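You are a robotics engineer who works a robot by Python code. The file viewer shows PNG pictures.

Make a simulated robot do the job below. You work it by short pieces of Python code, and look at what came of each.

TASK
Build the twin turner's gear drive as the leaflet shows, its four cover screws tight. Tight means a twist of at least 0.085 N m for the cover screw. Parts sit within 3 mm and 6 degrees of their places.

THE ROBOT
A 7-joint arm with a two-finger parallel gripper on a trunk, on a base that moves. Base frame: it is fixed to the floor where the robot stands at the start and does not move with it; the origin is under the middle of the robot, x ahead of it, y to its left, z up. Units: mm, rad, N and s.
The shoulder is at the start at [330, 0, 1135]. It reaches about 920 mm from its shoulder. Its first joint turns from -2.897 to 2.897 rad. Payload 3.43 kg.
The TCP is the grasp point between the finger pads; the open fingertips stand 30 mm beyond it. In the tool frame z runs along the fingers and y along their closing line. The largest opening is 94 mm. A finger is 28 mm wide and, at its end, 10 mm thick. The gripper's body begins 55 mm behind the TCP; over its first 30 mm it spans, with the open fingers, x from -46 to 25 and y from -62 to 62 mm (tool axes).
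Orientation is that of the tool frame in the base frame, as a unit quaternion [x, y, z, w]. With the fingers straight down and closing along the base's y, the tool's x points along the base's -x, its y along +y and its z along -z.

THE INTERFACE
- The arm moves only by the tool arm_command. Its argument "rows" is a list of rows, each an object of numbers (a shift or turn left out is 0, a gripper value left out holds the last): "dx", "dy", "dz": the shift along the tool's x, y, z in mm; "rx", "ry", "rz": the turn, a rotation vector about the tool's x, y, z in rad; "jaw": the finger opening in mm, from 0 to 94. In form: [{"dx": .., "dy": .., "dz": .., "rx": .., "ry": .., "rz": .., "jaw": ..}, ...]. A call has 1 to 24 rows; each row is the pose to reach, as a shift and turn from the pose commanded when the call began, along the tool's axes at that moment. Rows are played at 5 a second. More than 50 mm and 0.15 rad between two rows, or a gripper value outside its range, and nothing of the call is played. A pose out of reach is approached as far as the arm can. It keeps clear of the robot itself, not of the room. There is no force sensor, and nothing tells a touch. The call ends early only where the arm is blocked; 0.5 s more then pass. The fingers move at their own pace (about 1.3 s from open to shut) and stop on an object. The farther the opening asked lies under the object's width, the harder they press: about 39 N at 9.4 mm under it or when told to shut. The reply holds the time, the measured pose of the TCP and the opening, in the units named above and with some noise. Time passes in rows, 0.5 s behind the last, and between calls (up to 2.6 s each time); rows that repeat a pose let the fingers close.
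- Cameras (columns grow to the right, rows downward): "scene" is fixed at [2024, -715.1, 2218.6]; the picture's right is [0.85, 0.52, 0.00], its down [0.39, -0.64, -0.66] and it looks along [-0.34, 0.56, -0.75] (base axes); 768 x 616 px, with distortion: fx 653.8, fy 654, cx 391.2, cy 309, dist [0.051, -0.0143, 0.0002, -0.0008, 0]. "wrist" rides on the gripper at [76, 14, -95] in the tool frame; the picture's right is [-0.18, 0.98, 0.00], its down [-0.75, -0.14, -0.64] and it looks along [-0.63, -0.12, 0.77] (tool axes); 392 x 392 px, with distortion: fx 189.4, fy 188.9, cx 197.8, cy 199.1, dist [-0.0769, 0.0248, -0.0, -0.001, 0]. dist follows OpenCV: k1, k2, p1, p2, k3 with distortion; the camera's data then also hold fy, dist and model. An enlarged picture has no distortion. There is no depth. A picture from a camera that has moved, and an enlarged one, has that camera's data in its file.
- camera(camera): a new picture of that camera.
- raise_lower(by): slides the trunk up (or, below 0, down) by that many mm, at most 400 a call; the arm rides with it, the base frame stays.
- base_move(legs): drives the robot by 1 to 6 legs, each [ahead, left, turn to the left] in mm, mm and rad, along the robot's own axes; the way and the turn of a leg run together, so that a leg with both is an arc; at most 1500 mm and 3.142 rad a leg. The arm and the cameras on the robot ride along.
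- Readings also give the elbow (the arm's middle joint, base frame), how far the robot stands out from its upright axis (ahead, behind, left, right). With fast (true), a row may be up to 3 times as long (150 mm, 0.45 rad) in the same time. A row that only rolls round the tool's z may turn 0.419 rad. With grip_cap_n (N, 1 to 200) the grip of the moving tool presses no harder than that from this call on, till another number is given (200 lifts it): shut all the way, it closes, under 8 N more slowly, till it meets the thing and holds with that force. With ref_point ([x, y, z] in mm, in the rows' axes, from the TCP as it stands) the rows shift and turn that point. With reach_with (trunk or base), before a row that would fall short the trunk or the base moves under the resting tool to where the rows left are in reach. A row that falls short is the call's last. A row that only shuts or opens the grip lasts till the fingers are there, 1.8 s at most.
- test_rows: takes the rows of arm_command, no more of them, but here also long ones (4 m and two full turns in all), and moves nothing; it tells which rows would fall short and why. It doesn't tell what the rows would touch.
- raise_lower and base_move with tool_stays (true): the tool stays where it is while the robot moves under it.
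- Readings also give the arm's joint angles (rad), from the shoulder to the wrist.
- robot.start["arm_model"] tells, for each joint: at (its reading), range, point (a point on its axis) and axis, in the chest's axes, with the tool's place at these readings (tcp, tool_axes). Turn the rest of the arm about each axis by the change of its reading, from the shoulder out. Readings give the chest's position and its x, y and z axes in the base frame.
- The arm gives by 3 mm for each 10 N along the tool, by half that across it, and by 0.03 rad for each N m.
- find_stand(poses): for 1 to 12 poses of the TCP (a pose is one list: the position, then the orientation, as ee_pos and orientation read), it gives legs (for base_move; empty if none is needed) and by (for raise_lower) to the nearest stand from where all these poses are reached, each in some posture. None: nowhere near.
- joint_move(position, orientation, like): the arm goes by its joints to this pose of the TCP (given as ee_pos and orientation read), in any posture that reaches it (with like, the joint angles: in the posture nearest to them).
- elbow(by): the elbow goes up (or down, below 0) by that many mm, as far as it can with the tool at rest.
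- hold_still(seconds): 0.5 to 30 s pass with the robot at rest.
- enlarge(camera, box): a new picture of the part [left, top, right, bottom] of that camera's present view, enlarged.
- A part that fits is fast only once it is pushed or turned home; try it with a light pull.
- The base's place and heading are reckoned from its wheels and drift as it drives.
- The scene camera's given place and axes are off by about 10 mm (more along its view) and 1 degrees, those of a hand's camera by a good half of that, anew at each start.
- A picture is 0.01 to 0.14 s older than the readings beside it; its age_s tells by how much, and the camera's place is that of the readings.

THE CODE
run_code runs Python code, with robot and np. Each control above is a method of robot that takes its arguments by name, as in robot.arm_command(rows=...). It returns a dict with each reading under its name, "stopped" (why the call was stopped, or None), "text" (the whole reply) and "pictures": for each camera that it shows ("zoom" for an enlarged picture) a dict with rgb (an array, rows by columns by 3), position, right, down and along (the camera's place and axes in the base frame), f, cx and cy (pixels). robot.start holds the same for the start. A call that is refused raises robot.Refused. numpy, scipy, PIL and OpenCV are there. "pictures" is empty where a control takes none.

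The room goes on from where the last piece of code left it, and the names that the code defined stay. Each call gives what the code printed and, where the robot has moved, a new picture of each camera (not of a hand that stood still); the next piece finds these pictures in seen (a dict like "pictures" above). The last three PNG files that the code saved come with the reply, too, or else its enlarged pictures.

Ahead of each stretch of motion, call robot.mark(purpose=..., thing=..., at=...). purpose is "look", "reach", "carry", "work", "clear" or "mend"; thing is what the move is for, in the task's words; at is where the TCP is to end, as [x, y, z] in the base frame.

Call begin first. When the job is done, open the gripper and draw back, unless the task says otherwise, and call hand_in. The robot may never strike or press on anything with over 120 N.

Request:
begin()

```text
The code runs in /workdir/runs/start0.
time: 0.0
ee_pos: [732.5, -74.9, 1028.6]
orientation: [0.0, 1.0, 0.0, 0.0]
grip_width: 93.8
joint angles: [1.147, 1.688, -1.393, 1.883, -1.403, 1.702, -2.384]
elbow: [515.4, -321.2, 1186.2]
trunk travel left (down, up): [-330.0, 280.0]
robot x, y, heading: [1.0, -0.2, 0.004]
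stands out: [826.0, 450.0, 319.0, 392.0]
chest position: [329.4, -1.2, 1133.9]
chest axes: [[1.0, 0.0, -0.0002], [0.0, 1.0, 0.0], [0.0002, 0.0, 1.0]]
at 0 s; pictures: scene, wrist
```

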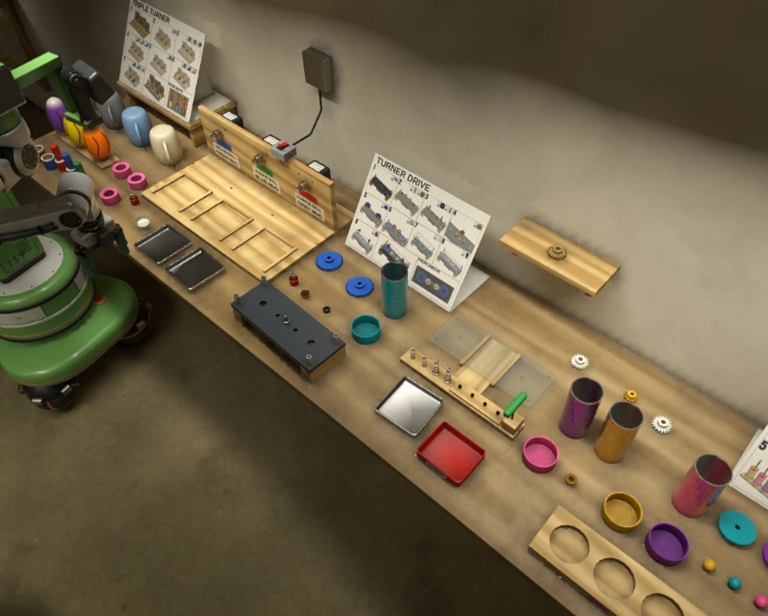

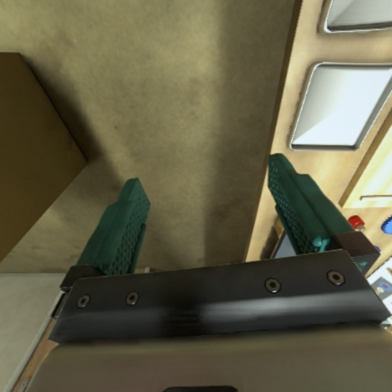

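```python
from PIL import Image
print(robot.start.keys())
for k,v in robot.start.items():
    if k!='pictures': print(k, v)
for k,p in robot.start['pictures'].items():
    print(k,{a:b for a,b in p.items() if a!='rgb'})
def zoom(box,name,cam='scene'):
    r=robot.enlarge(camera=cam,box=box)
    p=r['pictures']['zoom']
    Image.fromarray(p['rgb']).save(name+'.png')
    return p
z1=zoom([340,145,500,315],'leaf')
print({a:b for a,b in z1.items() if a!='rgb'}, z1['rgb'].shape)
z2=zoom([220,235,400,395],'house')
z3=zoom([385,300,565,460],'rack')
```

```text
dict_keys(['stopped', 'text', 'time', 'ee_pos', 'orientation', 'grip_width', 'joint angles', 'elbow', 'trunk travel left (down, up)', 'robot x, y, heading', 'stands out', 'chest position', 'chest axes', 'pictures', 'arm_model'])
stopped None
text time: 0.0
ee_pos: [732.5, -74.9, 1028.6]
orientation: [0.0, 1.0, 0.0, 0.0]
grip_width: 93.8
joint angles: [1.147, 1.688, -1.393, 1.883, -1.403, 1.702, -2.384]
elbow: [515.4, -321.2, 1186.2]
trunk travel left (down, up): [-330.0, 280.0]
robot x, y, heading: [1.0, -0.2, 0.004]
stands out: [826.0, 450.0, 319.0, 392.0]
chest position: [329.4, -1.2, 1133.9]
chest axes: [[1.0, 0.0, -0.0002], [0.0, 1.0, 0.0], [0.0002, 0.0, 1.0]]
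time 0.0
ee_pos [732.5, -74.9, 1028.6]
orientation [0.0, 1.0, 0.0, 0.0]
grip_width 93.8
joint angles [1.147, 1.688, -1.393, 1.883, -1.403, 1.702, -2.384]
elbow [515.4, -321.2, 1186.2]
trunk travel left (down, up) [-330.0, 280.0]
robot x, y, heading [1.0, -0.2, 0.004]
stands out [826.0, 450.0, 319.0, 392.0]
chest position [329.4, -1.2, 1133.9]
chest axes [[1.0, 0.0, -0.0002], [0.0, 1.0, 0.0], [0.0002, 0.0, 1.0]]
arm_model {'at': [1.14738, 1.68808, -1.3933, 1.88373, -1.40324, 1.70152, -2.38412], 'range': [[-2.86234, 2.86234], [-1.15192, 2.16421], [-2.56563, 2.56563], [0.03491, 2.56563], [-2.86234, 2.86234], [-2.00713, 2.00713], [-3.00197, 3.00197]], 'point': [[-0.2, 0.1, 100.3], [-0.2, 0.1, 0.3], [45.2, -100.7, 13.3], [184.5, -320.0, 50.3], [285.1, -275.7, 70.3], [401.8, -76.3, 99.6], [401.9, -76.3, 29.6]], 'axis': [[0.0002, 0.0, -1.0], [-0.9117, -0.4108, -0.0002], [0.408, -0.9055, 0.1171], [-0.2085, 0.0324, 0.9775], [0.7201, 0.6814, 0.131], [-0.6873, 0.7263, 0.0], [0.0004, 0.0004, -1.0]], 'slides': [False, False, False, False, False, False, False], 'tcp': [401.9, -76.2, -105.4], 'tool_axes': [[-1.0, -0.0004, -0.0004], [-0.0004, 1.0, 0.0004], [0.0004, 0.0004, -1.0]]}
scene {'position': array([2024. , -715.1, 2218.6]), 'right': array([0.8538, 0.5206, 0.    ]), 'down': array([ 0.3903, -0.6401, -0.6618]), 'along': array([-0.3445,  0.565 , -0.7497]), 'f': 653.8, 'cx': 391.2, 'cy': 309.0, 'fy': 654.0, 'dist': array([ 0.051 , -0.0143,  0.0002, -0.0008,  0.    ]), 'model': 'radial', 'age_s': 0.08}
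wrist {'position': array([ 656.3,  -63.1, 1122.4]), 'right': array([0.1831, 0.9831, 0.0015]), 'down': array([ 0.7534, -0.1413,  0.6422]), 'along': array([ 0.6315, -0.1165, -0.7666]), 'f': 189.4, 'cx': 197.8, 'cy': 199.1, 'fy': 188.9, 'dist': array([-0.0769,  0.0248, -0.    , -0.001 ,  0.    ]), 'model': 'radial', 'age_s': 0.016}
{'position': array([2024. , -715.1, 2218.6]), 'right': array([0.8538, 0.5206, 0.    ]), 'down': array([ 0.3903, -0.6401, -0.6618]), 'along': array([-0.3445,  0.565 , -0.7497]), 'f': 2370.3, 'cx': 279.6, 'cy': 592.5, 'age_s': 0.08} (614, 768, 3)
at 0 s; pictures: leaf.png, house.png, rack.png
```

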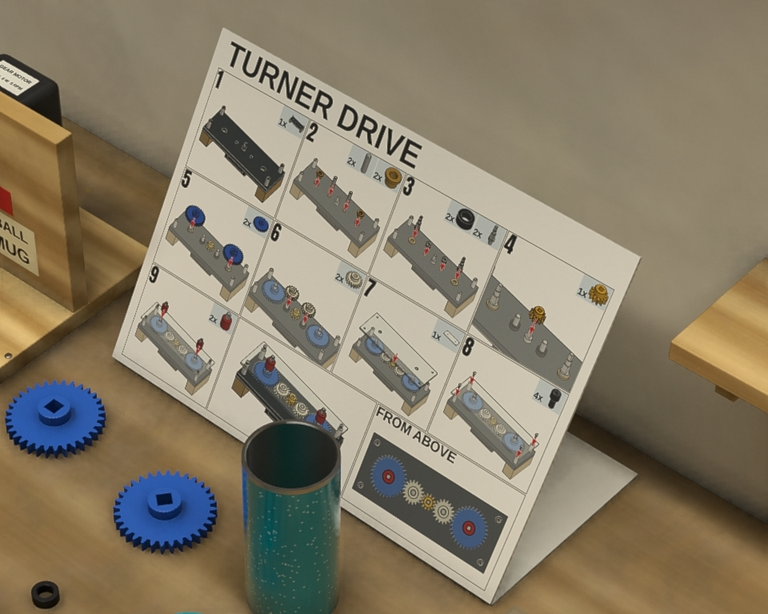

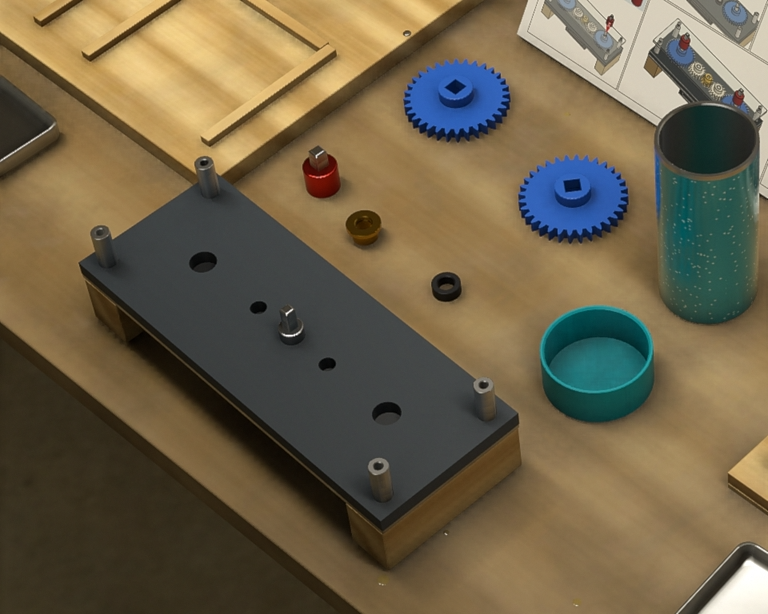

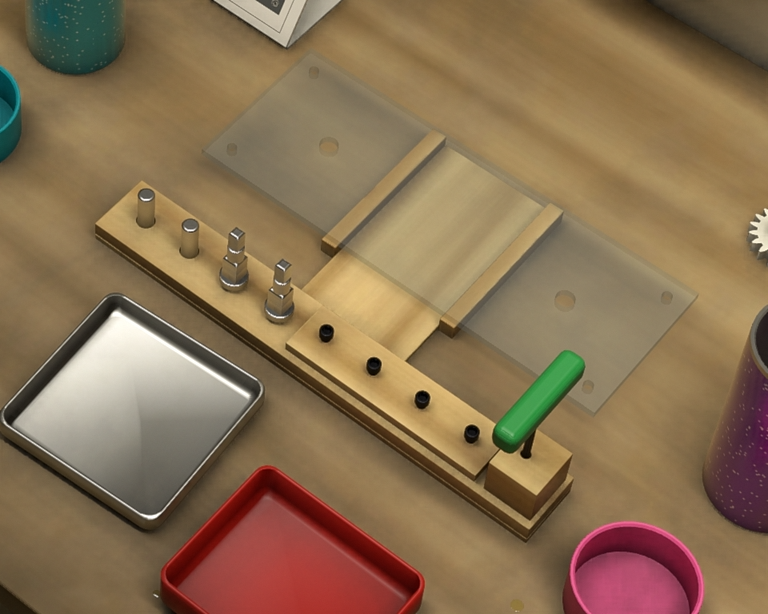

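```python
z=zoom([350,160,440,240],'l1')
z=zoom([400,185,490,265],'l2')
z=zoom([345,210,470,310],'l3')
```

```text
at 0 s; pictures: l1.png, l2.png, l3.png
```

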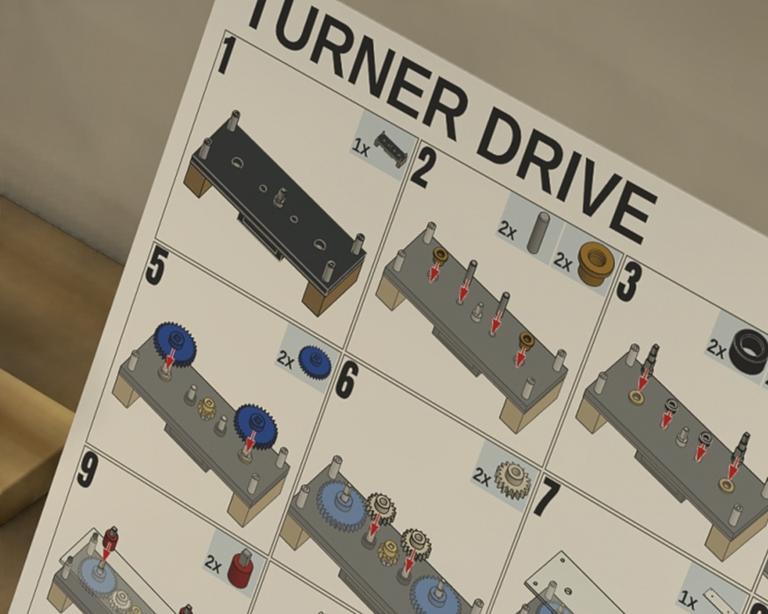

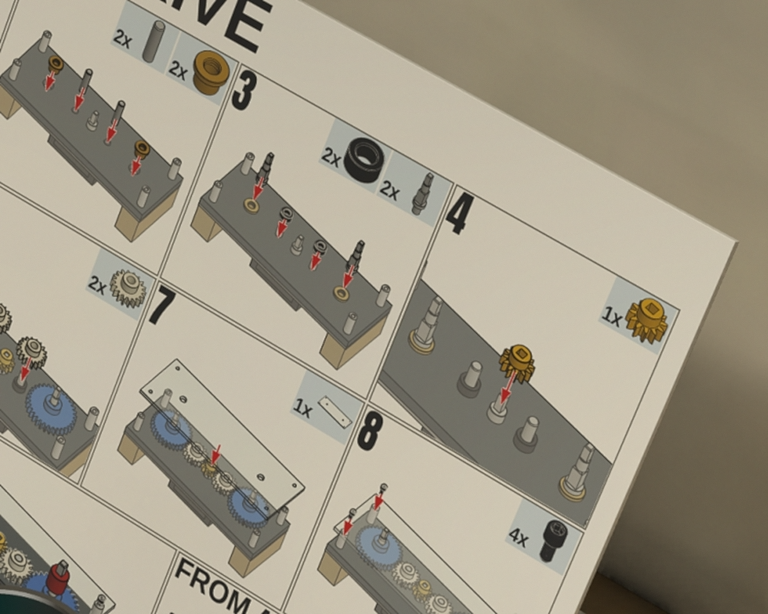

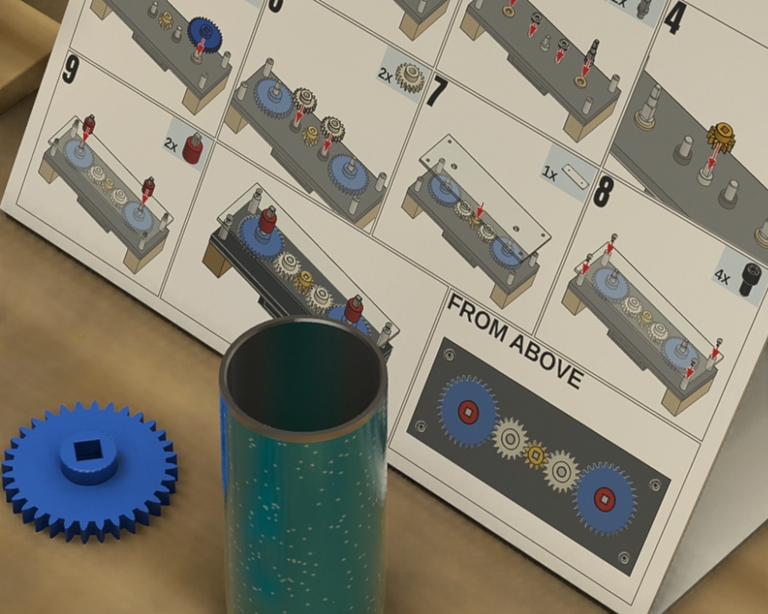

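```python
z=zoom([20,110,200,270],'a1')
z=zoom([490,200,690,360],'a2')
z=zoom([520,340,720,520],'a3')
```

```text
at 0 s; pictures: a1.png, a2.png, a3.png
```

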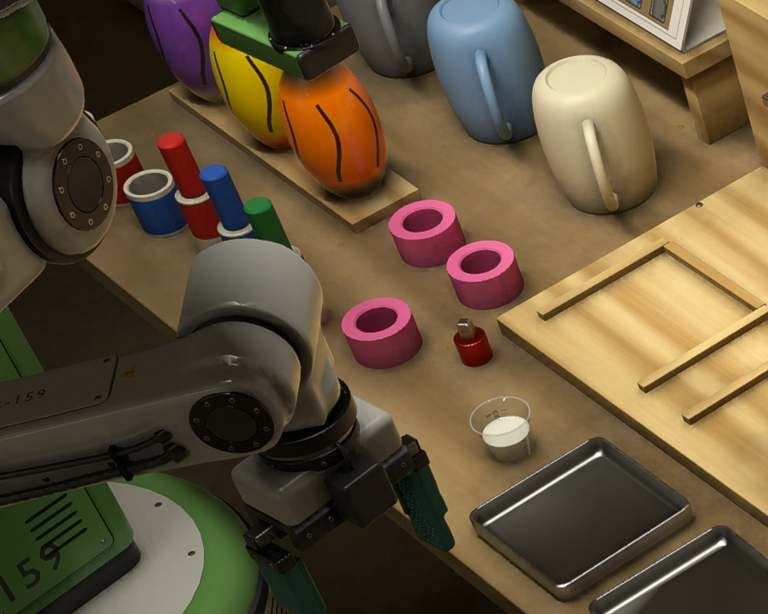

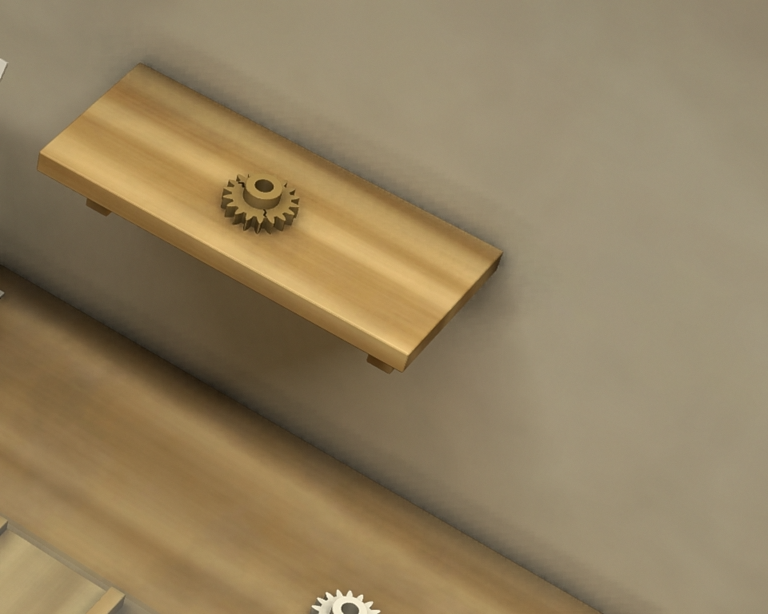

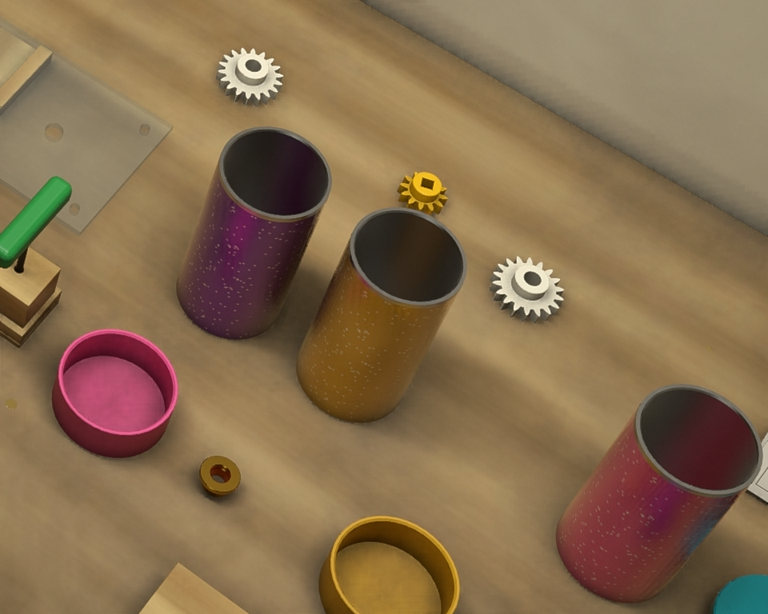

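```python
z=zoom([90,0,270,150],'a1')
z=zoom([170,90,370,270],'a2')
z=zoom([560,420,768,616],'a3')
```

```text
at 0 s; pictures: a1.png, a2.png, a3.png
```

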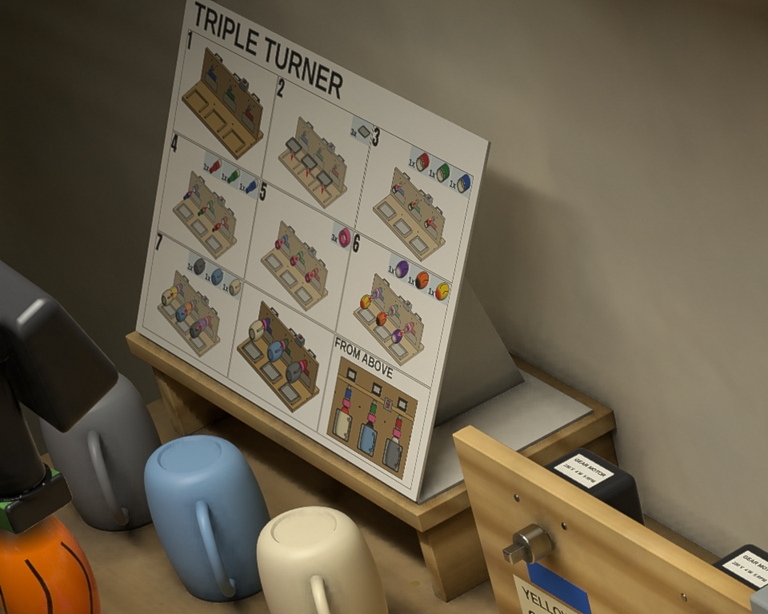

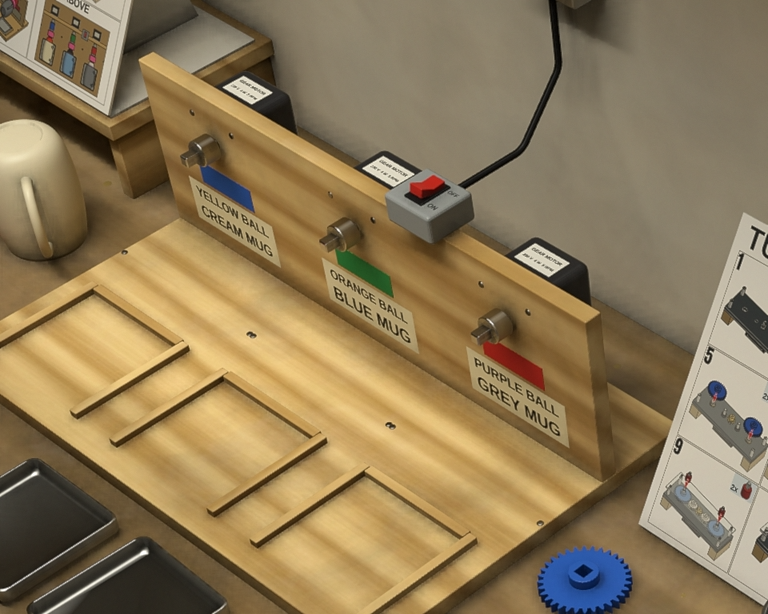

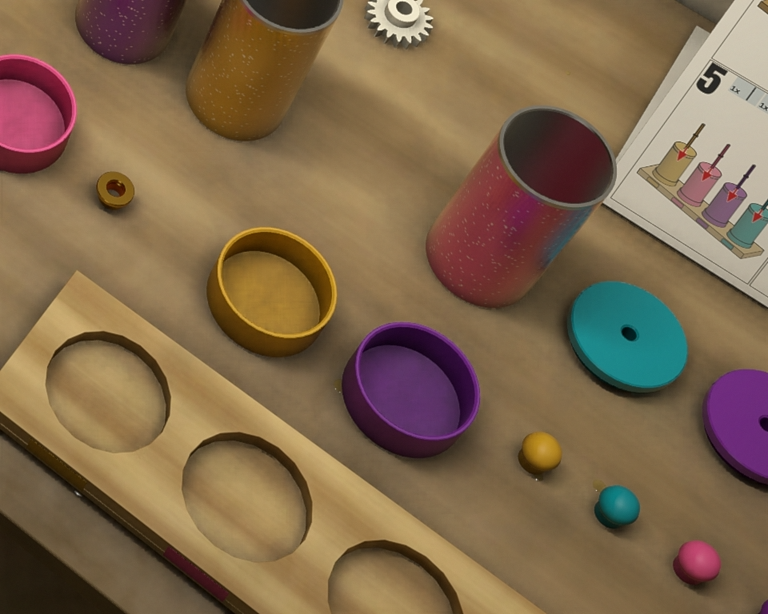

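```python
import cv2
from scipy.spatial.transform import Rotation as Rot
np.set_printoptions(precision=1,suppress=True,linewidth=150)
def cam_R(p): return np.array([p['right'],p['down'],p['along']],float).T
def ray(p,u,v):
    K=np.array([[p['f'],0,p['cx']],[0,p.get('fy',p['f']),p['cy']],[0,0,1]],float)
    d=np.array(p.get('dist',np.zeros(5)),float)
    x=cv2.undistortPointsIter(np.array([[[u,v]]],float),K,d,None,None,(3,50,1e-9))[0,0]
    r=cam_R(p)@np.array([x[0],x[1],1.]); return np.array(p['position'],float),r/np.linalg.norm(r)
def onz(p,u,v,z):
    o,r=ray(p,u,v); return o+r*(z-o[2])/r[2]
def proj(p,X):
    X=np.atleast_2d(np.array(X,float)); c=(X-p['position'])@cam_R(p)
    K=np.array([[p['f'],0,p['cx']],[0,p.get('fy',p['f']),p['cy']],[0,0,1]],float)
    d=np.array(p.get('dist',np.zeros(5)),float)
    return cv2.projectPoints(c,np.zeros(3),np.zeros(3),K,d)[0][:,0]
def tri(rays):
    A=np.zeros((3,3));b=np.zeros(3)
    for o,r in rays:
        M=np.eye(3)-np.outer(r,r);A+=M;b+=M@o
    X=np.linalg.solve(A,b)
    return X,[np.linalg.norm(np.cross(X-o,r)) for o,r in rays]
S0=robot.start['pictures']['scene'];W0=robot.start['pictures']['wrist']
zw=zoom([270,0,392,150],'w1','wrist')
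zw2=zoom([270,170,392,320],'w2','wrist')
zs=zoom([110,190,240,300],'s1')
```

```text
at 0 s; pictures: w1.png, w2.png, s1.png
```

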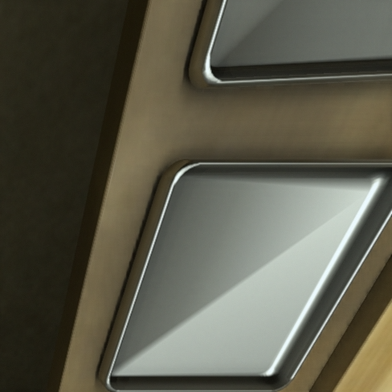

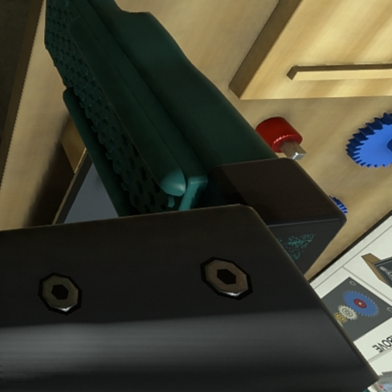

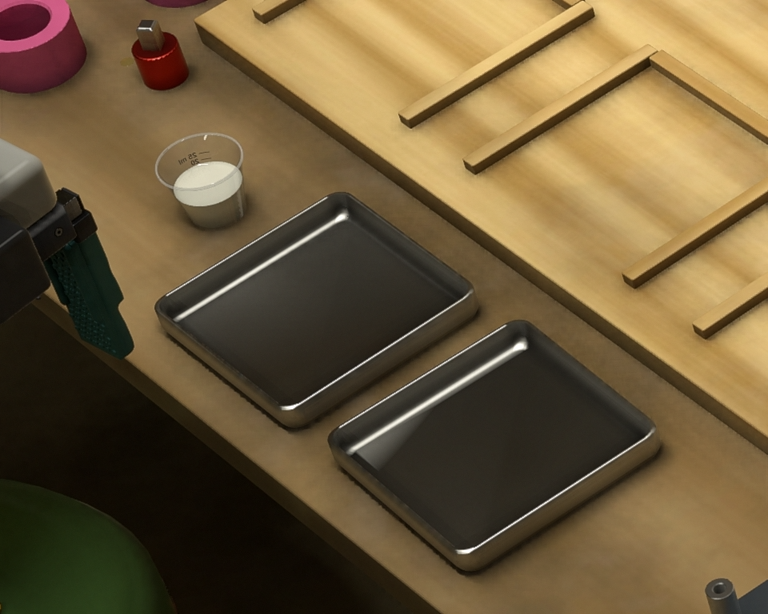

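```python
print(tri([ray(zw2,296,152),ray(z2,318,152)]))
print(tri([ray(zw,178,168),ray(zs,333,436)]))
print(tri([ray(zw,108,381),ray(zs,466,553)]))
print(tri([ray(zw,203,76),ray(zs,292,409)]))
print(tri([ray(zw2,240,98),ray(z2,224,178)]))
```

```text
(array([1071.5,  286.1,  830.1]), [np.float64(8.194153655362587), np.float64(8.194153655362546)])
(array([706.2, 120.1, 799.2]), [np.float64(17.244170329976146), np.float64(17.244170329976225)])
(array([830.7,  92.8, 803.7]), [np.float64(14.724774513362442), np.float64(14.72477451336261)])
(array([667.8, 126.5, 794.6]), [np.float64(17.266861561546694), np.float64(17.266861561546893)])
(array([1012.4,  236.2,  807.4]), [np.float64(12.910442764850568), np.float64(12.91044276485079)])
at 0 s; pictures: none, as the robot has not moved
```

```python
ZT=790
pts={'edge_a':(140,268,0),'edge_b':(545,600,0),'coupler2':(134,203,0),'coupler1':(293,282,0),'bush1':(305,295,0),'spacer1':(326,310,0),'blue1':(329,262,0),'blue2':(359,288,0),'tealtumb':(394,308,0),'tealcup':(366,334,0),
'pin1':(412,359,10),'pin2':(424,367,10),'shaft1':(436,375,10),'shaft2':(448,383,10),'key':(509,415,40),'white1':(579,362,0),'pinion':(631,397,0),'white2':(661,425,0),'bush2':(571,481,0),'purple':(574,426,0),'gold':(610,448,0),
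'motor':(286,323,50),'hl':(263,304,50),'hr':(309,343,50),'wall1':(500,275,0),'wall2':(720,405,0),'leafL':(346,243,0),'leafR':(450,310,0),'cupw':(144,226,0)}
for k,(u,v,h) in pts.items(): print(k,onz(S0,u,v,ZT+h))
print(robot.start['text'])
```

```text
edge_a [624.3 104.4 790. ]
edge_b [2059.5 -159.7  790. ]
coupler2 [381.1 317.3 790. ]
coupler1 [1057.7  300.   790. ]
bush1 [1120.3  275.7  790. ]
spacer1 [1207.6  259.5  790. ]
blue1 [1101.   427.3  790. ]
blue2 [1241.4  383.   790. ]
tealtumb [1372.5  369.1  790. ]
tealcup [1355.8  244.3  790. ]
pin1 [1514.3  229.1  800. ]
pin2 [1555.3  222.7  800. ]
shaft1 [1595.4  216.4  800. ]
shaft2 [1634.7  210.3  800. ]
key [1816.6  184.7  830. ]
white1 [1901.9  463.1  790. ]
pinion [2056.   425.5  790. ]
white2 [2145.1  382.7  790. ]
bush2 [2009.8  121.2  790. ]
purple [1962.4  266.3  790. ]
gold [2058.8  253.5  790. ]
motor [1169.8  129.   840. ]
hl [1071.5  151.4  840. ]
hr [1265.4  104.9  840. ]
wall1 [1579.   652.5  790. ]
wall2 [2254.8  519.8  790. ]
leafL [1097.7  526.5  790. ]
leafR [1515.6  447.3  790. ]
cupw [493.8 250.5 790. ]
time: 0.0
ee_pos: [732.5, -74.9, 1028.6]
orientation: [0.0, 1.0, 0.0, 0.0]
grip_width: 93.8
joint angles: [1.147, 1.688, -1.393, 1.883, -1.403, 1.702, -2.384]
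elbow: [515.4, -321.2, 1186.2]
trunk travel left (down, up): [-330.0, 280.0]
robot x, y, heading: [1.0, -0.2, 0.004]
stands out: [826.0, 450.0, 319.0, 392.0]
chest position: [329.4, -1.2, 1133.9]
chest axes: [[1.0, 0.0, -0.0002], [0.0, 1.0, 0.0], [0.0002, 0.0, 1.0]]
at 0 s; pictures: none, as the robot has not moved
```

```python
z=zoom([0,40,300,430],'a1')
z=zoom([0,216,500,616],'a2')
for uv in [(60,408),(150,335),(0,350),(135,345)]: print(uv,onz(S0,*uv,0))
for uv in [(60,385),(137,310),(0,360),(110,277)]: print(uv,onz(S0,*uv,200))
```

```text
(60, 408) [ 160.4 -167.6    0. ]
(150, 335) [188.8 283.3   0. ]
(0, 350) [-284.7  -99.1    0. ]
(135, 345) [174.8 210.3   0. ]
(60, 385) [ 247.8 -149.2  200. ]
(137, 310) [213.8 261.8 200. ]
(0, 360) [ -35.6 -185.8  200. ]
(110, 277) [-21.2 337.9 200. ]
at 0 s; pictures: a1.png, a2.png
```

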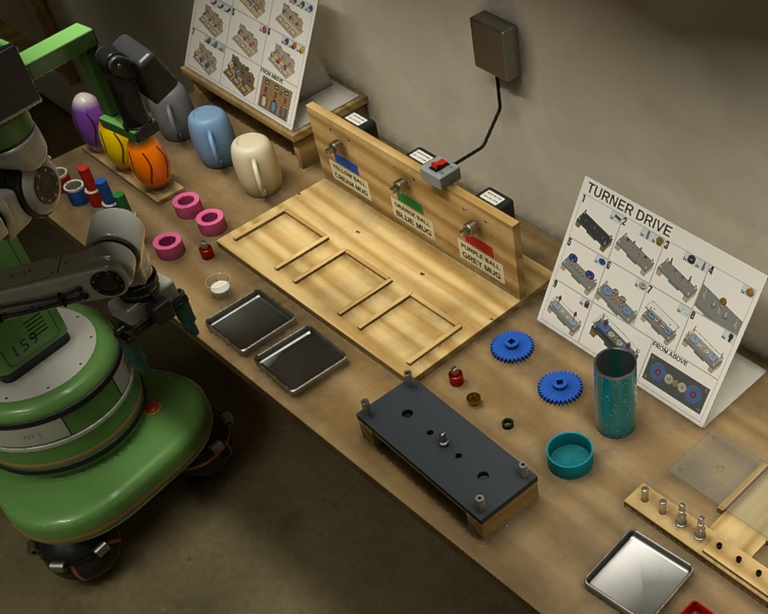

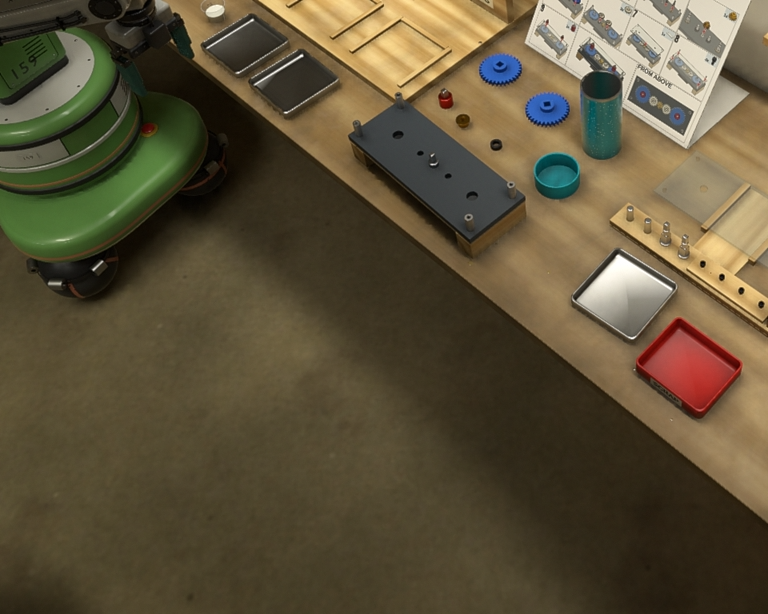

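```python
for uv in [(88,160),(20,52),(0,52),(0,255),(0,272),(60,272),(150,270),(250,262)]: print(uv,onz(W0,*uv,0),onz(W0,*uv,500))
for uv in [(0,616),(0,450),(200,616),(500,616)]: print('scene floor',uv,onz(S0,*uv,0))
print(proj(zs,[[732.5,-74.9+52,998.6],[732.5,-74.9-52,998.6]]))
z=zoom([0,0,200,300],'w1','wrist')
zf=zoom([50,130,390,330],'w2','wrist')
zg=zoom([60,170,160,290],'s1')
print(proj(zg,[[732.5,-74.9+52,998.6],[732.5,-74.9-52,998.6]]))
```

```text
(88, 160) [1106.6 -896.2    0. ] [ 906.  -525.1  500. ]
(20, 52) [ 506.9 -907.6    0. ] [ 573.5 -531.4  500. ]
(0, 52) [  491.1 -1001.1     0. ] [ 564.7 -583.2  500. ]
(0, 255) [ 1973.6 -2532.2     0. ] [ 1386.8 -1432.3   500. ]
(0, 272) [ 2293.3 -2863.7     0. ] [ 1564.1 -1616.1   500. ]
(60, 272) [ 2411.2 -2089.2     0. ] [ 1629.5 -1186.6   500. ]
(150, 270) [2529.1 -969.6    0. ] [1694.8 -565.8  500. ]
(250, 262) [2571.8  163.5    0. ] [1718.5   62.5  500. ]
scene floor (0, 616) [ 624.9 -782.2    0. ]
scene floor (0, 450) [ 121. -406.    0.]
scene floor (200, 616) [1162.8 -465.2    0. ]
scene floor (500, 616) [1976.3   27.5    0. ]
[[  31.8  371.7]
 [-139.7  506. ]]
[[388.1 441.7]
 [230.5 565.1]]
at 0 s; pictures: w1.png, w2.png, s1.png
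```

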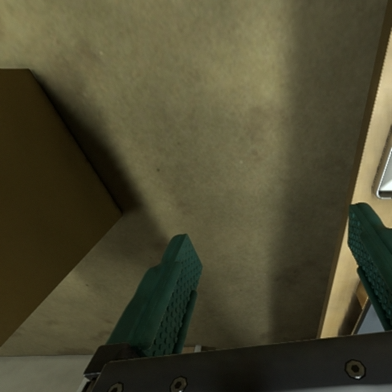

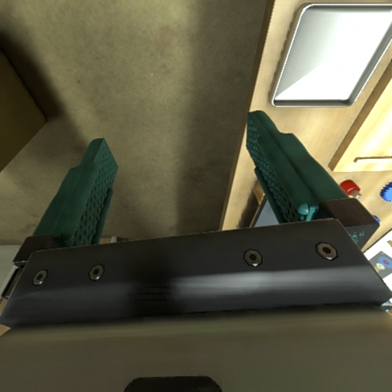

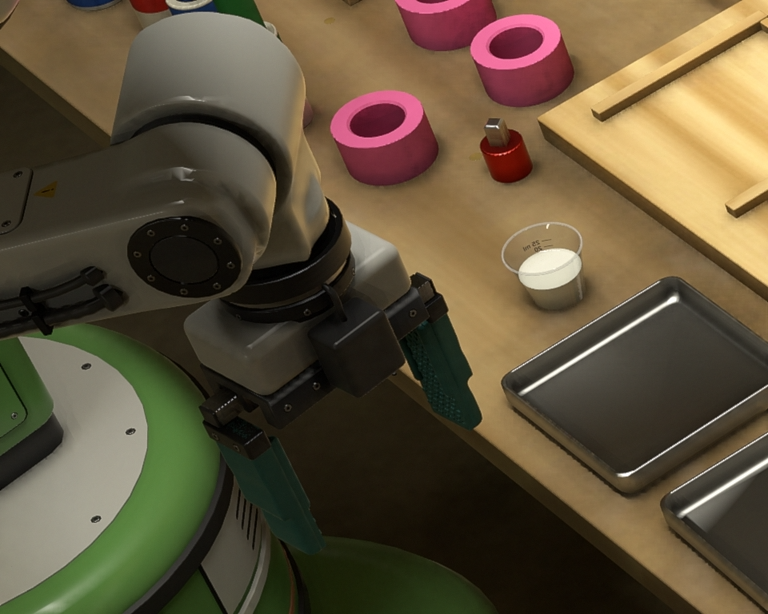

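```python
AM=robot.start['arm_model']
P_=np.array(AM['point']);A_=np.array(AM['axis']);q0=np.array(AM['at']);RG=np.array(AM['range'])
def fk(q,all=False):
    R=np.eye(3);t=np.zeros(3);pts=[]
    for i in range(7):
        pts.append(R@P_[i]+t)
        Ri=Rot.from_rotvec(A_[i]/np.linalg.norm(A_[i])*(q[i]-q0[i])).as_matrix()
        t=R@(P_[i]-Ri@P_[i])+t;R=R@Ri
    p=R@np.array(AM['tcp'])+t;Rt=R@np.array(AM['tool_axes']).T
    return (p,Rt,np.array(pts)) if all else (p,Rt)
for q4 in [0.035,0.3,0.5,0.8,1.2,1.88,2.56]:
    q=q0.copy();q[3]=q4;print(q4,np.linalg.norm(fk(q,True)[2][5]-P_[1]))
def Rdown(yaw):  # yaw=0: tool x along base -x
    return Rot.from_euler('z',yaw).as_matrix()@np.diag([-1.,1,-1])
def quat(R): return Rot.from_matrix(R).as_quat().tolist()
th=np.radians(-10.4)
def pose(x,y,z,yaw): return [x,y,z]+quat(Rdown(yaw))
yw=th+np.pi/2
for nm,ps in {'all':[(1101,427,830),(1030,110,880),(2145,383,830),(1902,463,830),(2056,425,830)],'near':[(1101,427,830),(1030,110,880),(1817,185,900),(2010,121,830)]}.items():
    print(nm,robot.find_stand(poses=[pose(*p,yw) for p in ps]))
```

```text
0.035 703.0327296745032
0.3 696.2533280217799
0.5 683.073495963933
0.8 650.6244051610627
1.2 584.9301054524968
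1.88 422.11527701075784
2.56 212.91029139943413
all {'stopped': None, 'text': 'legs: None\nby: None', 'legs': None, 'by': None, 'pictures': {}}
near {'stopped': None, 'text': 'legs: [[1200.0, -150.0, 0.0], [0.0, 0.0, 0.524]]\nby: 0.0', 'legs': [[1200.0, -150.0, 0.0], [0.0, 0.0, 0.524]], 'by': 0.0, 'pictures': {}}
at 0 s; pictures: scene, wrist
```

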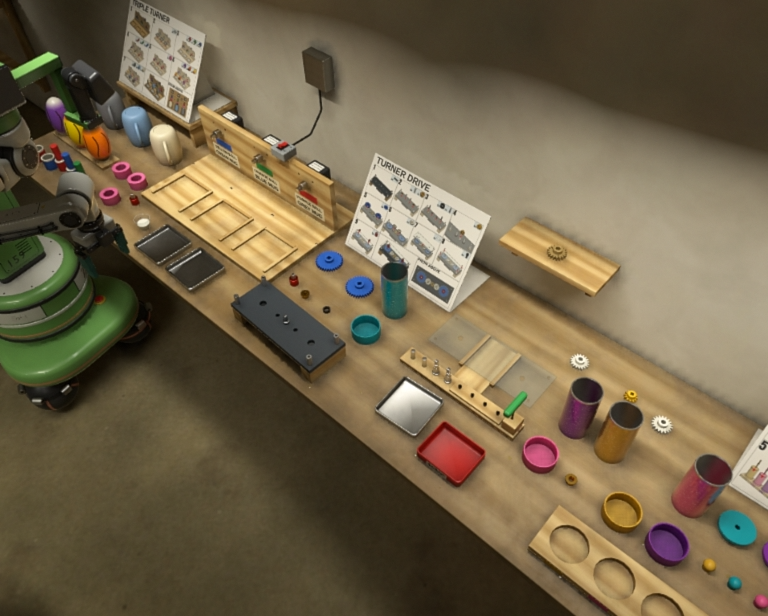

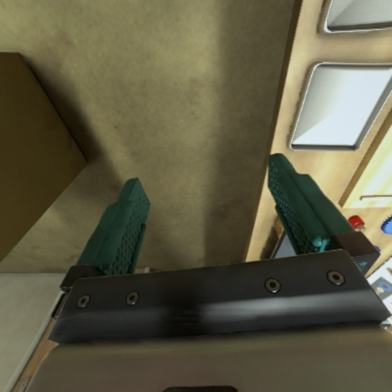

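```python
z=zoom([50,140,150,220],'a1')
z=zoom([340,240,460,340],'a2')
z=zoom([640,400,768,520],'a3')
```

```text
at 0 s; pictures: a1.png, a2.png, a3.png
```

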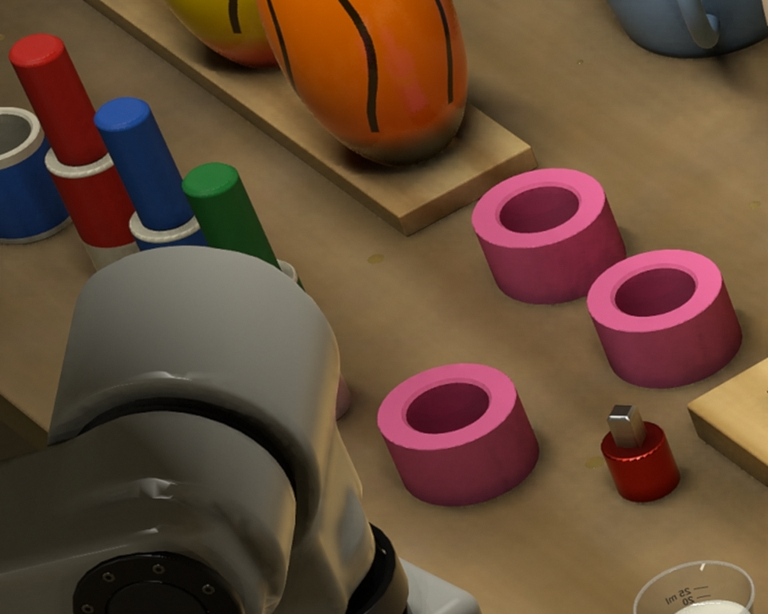

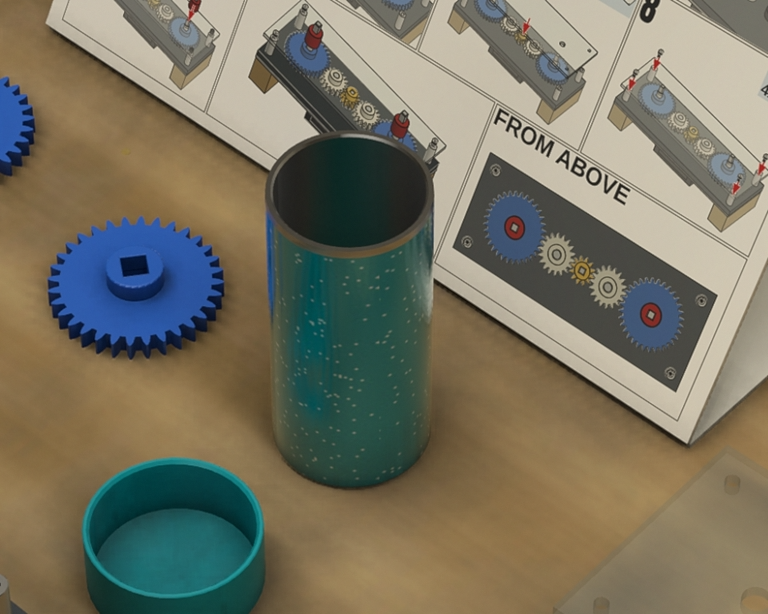

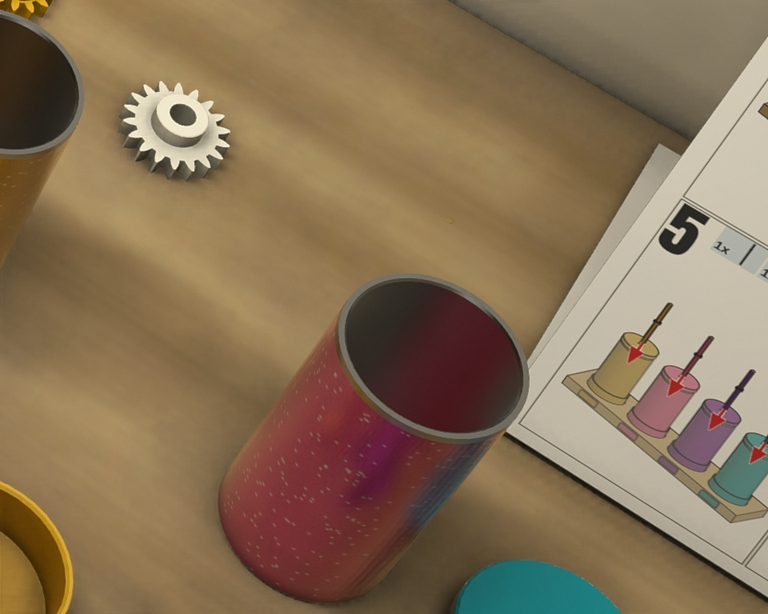

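```python
from scipy.optimize import least_squares
def withpose(p,R,t):
    q=dict(p);q['position']=np.array(t,float);q['right'],q['down'],q['along']=R[:,0],R[:,1],R[:,2];return q
def ortho(R):
    U,_,V=np.linalg.svd(R);return U@V
Rs0=ortho(cam_R(S0));ts0=np.array(S0['position'],float);Rw0=ortho(cam_R(W0));tw0=np.array(W0['position'],float)
def sc(p,x): return withpose(p,Rs0@Rot.from_rotvec(x[:3]).as_matrix(),ts0+x[3:6])
def wc(p,x): return withpose(p,Rw0@Rot.from_rotvec(x[:3]).as_matrix(),tw0+x[3:6])
corr=[((zw2,296,152),(z2,318,152)),((zw,178,168),(zs,333,436)),((zw,108,381),(zs,466,553)),((zw,203,76),(zs,292,409)),((zw2,240,98),(z2,224,178)),((zw2,291,69),(z2,204,139))]
def res(x):
    r=list(x[:3]/0.012)+list(x[3:6]/8)+list(x[6:9]/0.007)+list(x[9:12]/4)
    r+=list((proj(sc(zg,x),[[732.5,-74.9+50,998.6],[732.5,-74.9-50,998.6]])-[[468,424],[313,548]]).ravel()/4)
    for a,b in corr:
        X,e=tri([ray(wc(a[0],x[6:]),a[1],a[2]),ray(sc(b[0],x),b[1],b[2])]); r.append(e[0]/1.)
    return r
s=least_squares(res,np.zeros(12),x_scale=[.01]*3+[10]*3+[.01]*3+[5]*3);XS=s.x
print(np.degrees(XS[:3]),XS[3:6],np.degrees(XS[6:9]),XS[9:],s.cost)
for a,b in corr: print(tri([ray(wc(a[0],XS[6:]),a[1],a[2]),ray(sc(b[0],XS),b[1],b[2])]))
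```

```text
[-0.2 -1.  -0.3] [-3.9 -0.8  0.2] [ 0.1 -0.   0.2] [-0.1  1.2  0.9] 6.262336923868911
(array([1047.3,  258.4,  843.5]), [np.float64(1.1816283668223324), np.float64(1.181628366822441)])
(array([699.5,  88.9, 828.3]), [np.float64(0.6479585072853712), np.float64(0.6479585072853478)])
(array([815.5,  68.6, 823. ]), [np.float64(1.3184704030301475), np.float64(1.3184704030302943)])
(array([665.1,  92.6, 827.8]), [np.float64(0.43297895666409686), np.float64(0.4329789566643028)])
(array([990. , 209.3, 822.8]), [np.float64(1.7538359546104303), np.float64(1.7538359546102689)])
(array([954.2, 231.2, 829.9]), [np.float64(0.1743657503908594), np.float64(0.1743657503908657)])
at 0 s; pictures: none, as the robot has not moved
```

```python
ZT=810
Sc=sc(S0,XS);z2c=sc(z2,XS);z3c=sc(z3,XS)
ea,eb=onz(Sc,140,268,ZT),onz(Sc,545,600,ZT);print(ea,eb,np.degrees(np.arctan2(*(eb-ea)[1::-1])))
# housing heights from vertical edges
def vheight(p,top,bot,zb):
    B=onz(p,*bot,zb);o,r=ray(p,*top);t=np.dot(B[:2]-o[:2],r[:2])/np.dot(r[:2],r[:2]);return B,(o+r*t)
print(vheight(z2c,(384,523),(388,567),ZT)); print(vheight(z2c,(518,415),(521,462),ZT))
ZP=vheight(z2c,(384,523),(388,567),ZT)[1][2]
print('post',vheight(z2c,(379,466),(382,493),ZP),vheight(z2c,(484,385),(486,413),ZP))
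H={k:onz(z2c,*v,ZP) for k,v in dict(c1=(79,264),c2=(384,523),c3=(518,415),hl=(203,262),il=(258,307),ir=(327,364),hr=(387,413)).items()}
for k,v in H.items():print(k,v)
print(np.linalg.norm(H['c1']-H['c2']),np.linalg.norm(H['c3']-H['c2']),np.linalg.norm(H['hl']-H['hr']),np.linalg.norm(H['il']-H['ir']),np.degrees(np.arctan2(*(H['hr']-H['hl'])[1::-1])))
C={k:onz(z3c,*v,ZT+25) for k,v in dict(a=(203,151),b=(310,53),c=(697,295),d=(594,412),h1=(328,146),h2=(565,300)).items()}
print(C,np.linalg.norm(C['a']-C['b']),np.linalg.norm(C['c']-C['b']),np.linalg.norm(C['h1']-C['h2']))
print(vheight(z2c,(708,140),(708,290),ZT))
for k,(u,v,h) in pts.items(): print(k,onz(Sc,u,v,ZT+h))
```

```text
[615.4  58.9 810. ] [2037.1 -181.1  810. ] -9.579375478801337
(array([1308.1,   -5.9,  810. ]), array([1309.8,   -4.2,  860.1]))
(array([1333.7,  115.2,  810. ]), array([1334.6,  116. ,  863.1]))
post (array([1293.8,   14.9,  860.1]), array([1294.5,   15.7,  889.8])) (array([1313.4,  107.6,  860.1]), array([1314. ,  108.2,  890.6]))
c1 [982.1  63.7 860.1]
c2 [1309.8   -4.2  860.1]
c3 [1333.1  117.8  860.1]
hl [1057.5  112.8  860.1]
il [1118.8  100.1  860.1]
ir [1193.3   84.3  860.1]
hr [1255.4   71.5  860.1]
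334.70829124915036 124.18244016215674 202.1232528863589 76.1257509437051 -11.781600164832026
{'a': array([1502.5,  261.9,  835. ]), 'b': array([1522.6,  381.4,  835. ]), 'c': array([1844.4,  329.8,  835. ]), 'd': array([1824.5,  209.1,  835. ]), 'h1': array([1574.8,  312.1,  835. ]), 'h2': array([1771.5,  279.6,  835. ])} 121.14012081002745 325.89801506105454 199.39787289482769
(array([1360. ,  320.3,  810. ]), array([1360.8,  320.8,  968.9]))
edge_a [615.4  58.9 810. ]
edge_b [2037.1 -181.1  810. ]
coupler2 [371.9 265.  810. ]
coupler1 [1043.2  256.1  810. ]
bush1 [1105.4  233.1  810. ]
spacer1 [1191.9  218.3  810. ]
blue1 [1084.6  381.1  810. ]
blue2 [1223.7  339.5  810. ]
tealtumb [1353.2  327.4  810. ]
tealcup [1338.3  205.3  810. ]
pin1 [1495.   192.2  820. ]
pin2 [1535.4  186.5  820. ]
shaft1 [1575.   180.8  820. ]
shaft2 [1613.8  175.3  820. ]
key [1793.3  152.5  850. ]
white1 [1872.4  425.1  810. ]
pinion [2024.1  390.3  810. ]
white2 [2112.1  349.7  810. ]
bush2 [1983.7   93.   810. ]
purple [1934.8  234.1  810. ]
gold [2029.6  222.8  810. ]
motor [1156.7   90.   860. ]
hl [1059.3  110.7  860. ]
hr [1251.5   67.6  860. ]
wall1 [1552.7  605.9  810. ]
wall2 [2216.9  484.2  810. ]
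leafL [1080.3  478.1  810. ]
leafR [1493.2  405.4  810. ]
cupw [484.5 200.8 810. ]
at 0 s; pictures: none, as the robot has not moved
```

```python
zc=zoom([425,310,560,418],'a1')
zr=zoom([395,335,475,399],'a2')
zk=zoom([455,378,535,442],'a3')
```

```text
at 0 s; pictures: a1.png, a2.png, a3.png
```

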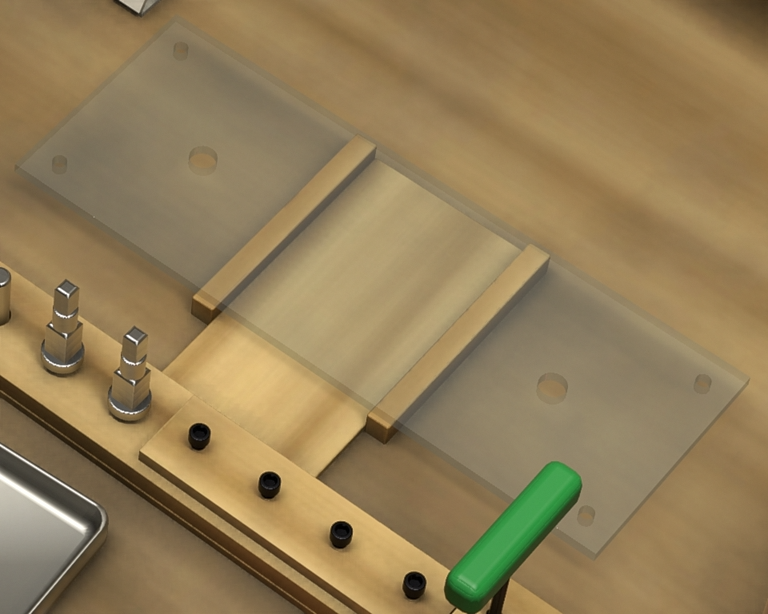

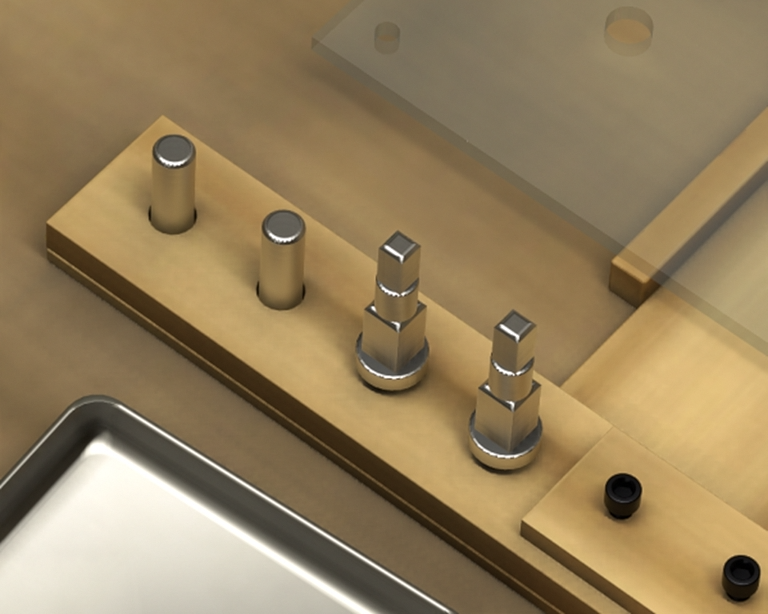

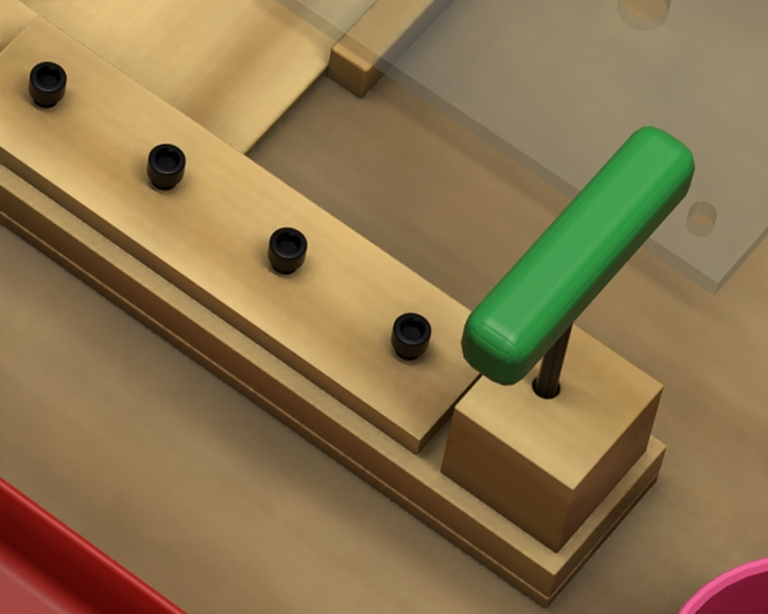

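```python
zh=zoom([245,290,325,354],'a1')
zp=zoom([280,262,345,318],'a2')
zl=zoom([405,185,485,249],'a3')
```

```text
at 0 s; pictures: a1.png, a2.png, a3.png
```

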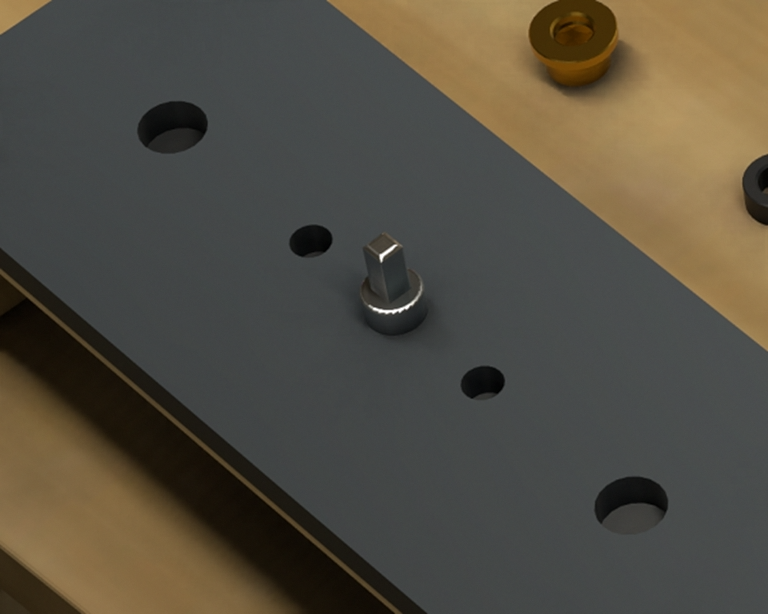

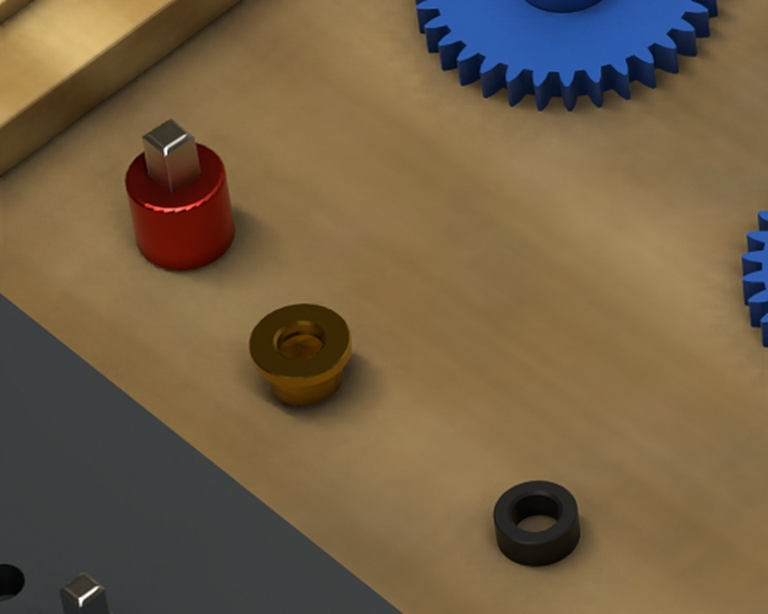

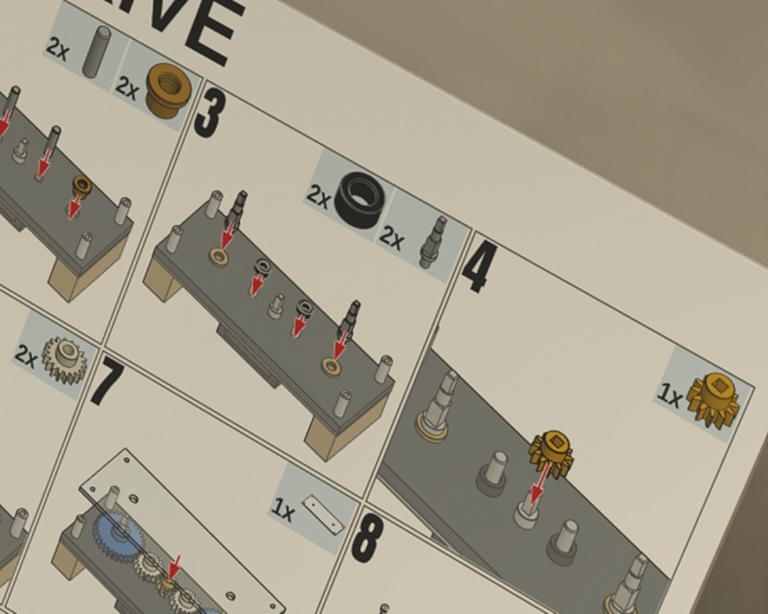

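```python
TH=np.radians(-9.6);O_=np.array([1156.5,92.])
def R2(a): return np.array([[np.cos(a),-np.sin(a)],[np.sin(a),np.cos(a)]])
def b2w(u,v): return O_+R2(TH)@np.array([u,v],float)
def w2b(p): return R2(-TH)@(np.array(p[:2],float)-O_)
last=robot.start
def leg_to(xy,hd,cur=None):
    x,y,h=cur if cur is not None else last['robot x, y, heading']
    d=R2(-h)@(np.array(xy)-[x,y]);t=hd-h
    if abs(t)>1e-4:
        V=np.array([[np.sin(t),-(1-np.cos(t))],[1-np.cos(t),np.sin(t)]])/t;d=np.linalg.solve(V,d)
    return [float(d[0]),float(d[1]),float(t)]
tgt=b2w(-9,-379);hd=TH+np.radians(25)
leg=leg_to(tgt,hd);print(tgt,hd,leg)
e=tgt+R2(hd)@[732,-75]
robot.mark(purpose='reach',thing='bush for the gear drive',at=[float(e[0]),float(e[1]),1028.])
last=robot.base_move(legs=[leg]);print(last['text'])
```

```text
[1084.4 -280.2] 0.2687807048071268 [1038.3198405142225, -425.94496295347983, 0.2647807048071268]
time: 8.6
ee_pos: [1801.0, -202.6, 1029.5]
orientation: [-0.111, 0.994, -0.001, 0.0]
grip_width: 93.8
joint angles: [1.148, 1.688, -1.393, 1.883, -1.403, 1.702, -2.384]
elbow: [1640.8, -490.0, 1185.3]
trunk travel left (down, up): [-330.0, 280.0]
robot x, y, heading: [1071.2, -282.9, 0.222]
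stands out: [826.0, 450.0, 324.0, 392.0]
chest position: [1392.1, -216.0, 1135.0]
chest axes: [[0.9751, 0.2217, 0.0], [-0.2217, 0.9751, 0.0001], [0.0, 0.0, 1.0]]
at 9 s; pictures: scene, wrist
```

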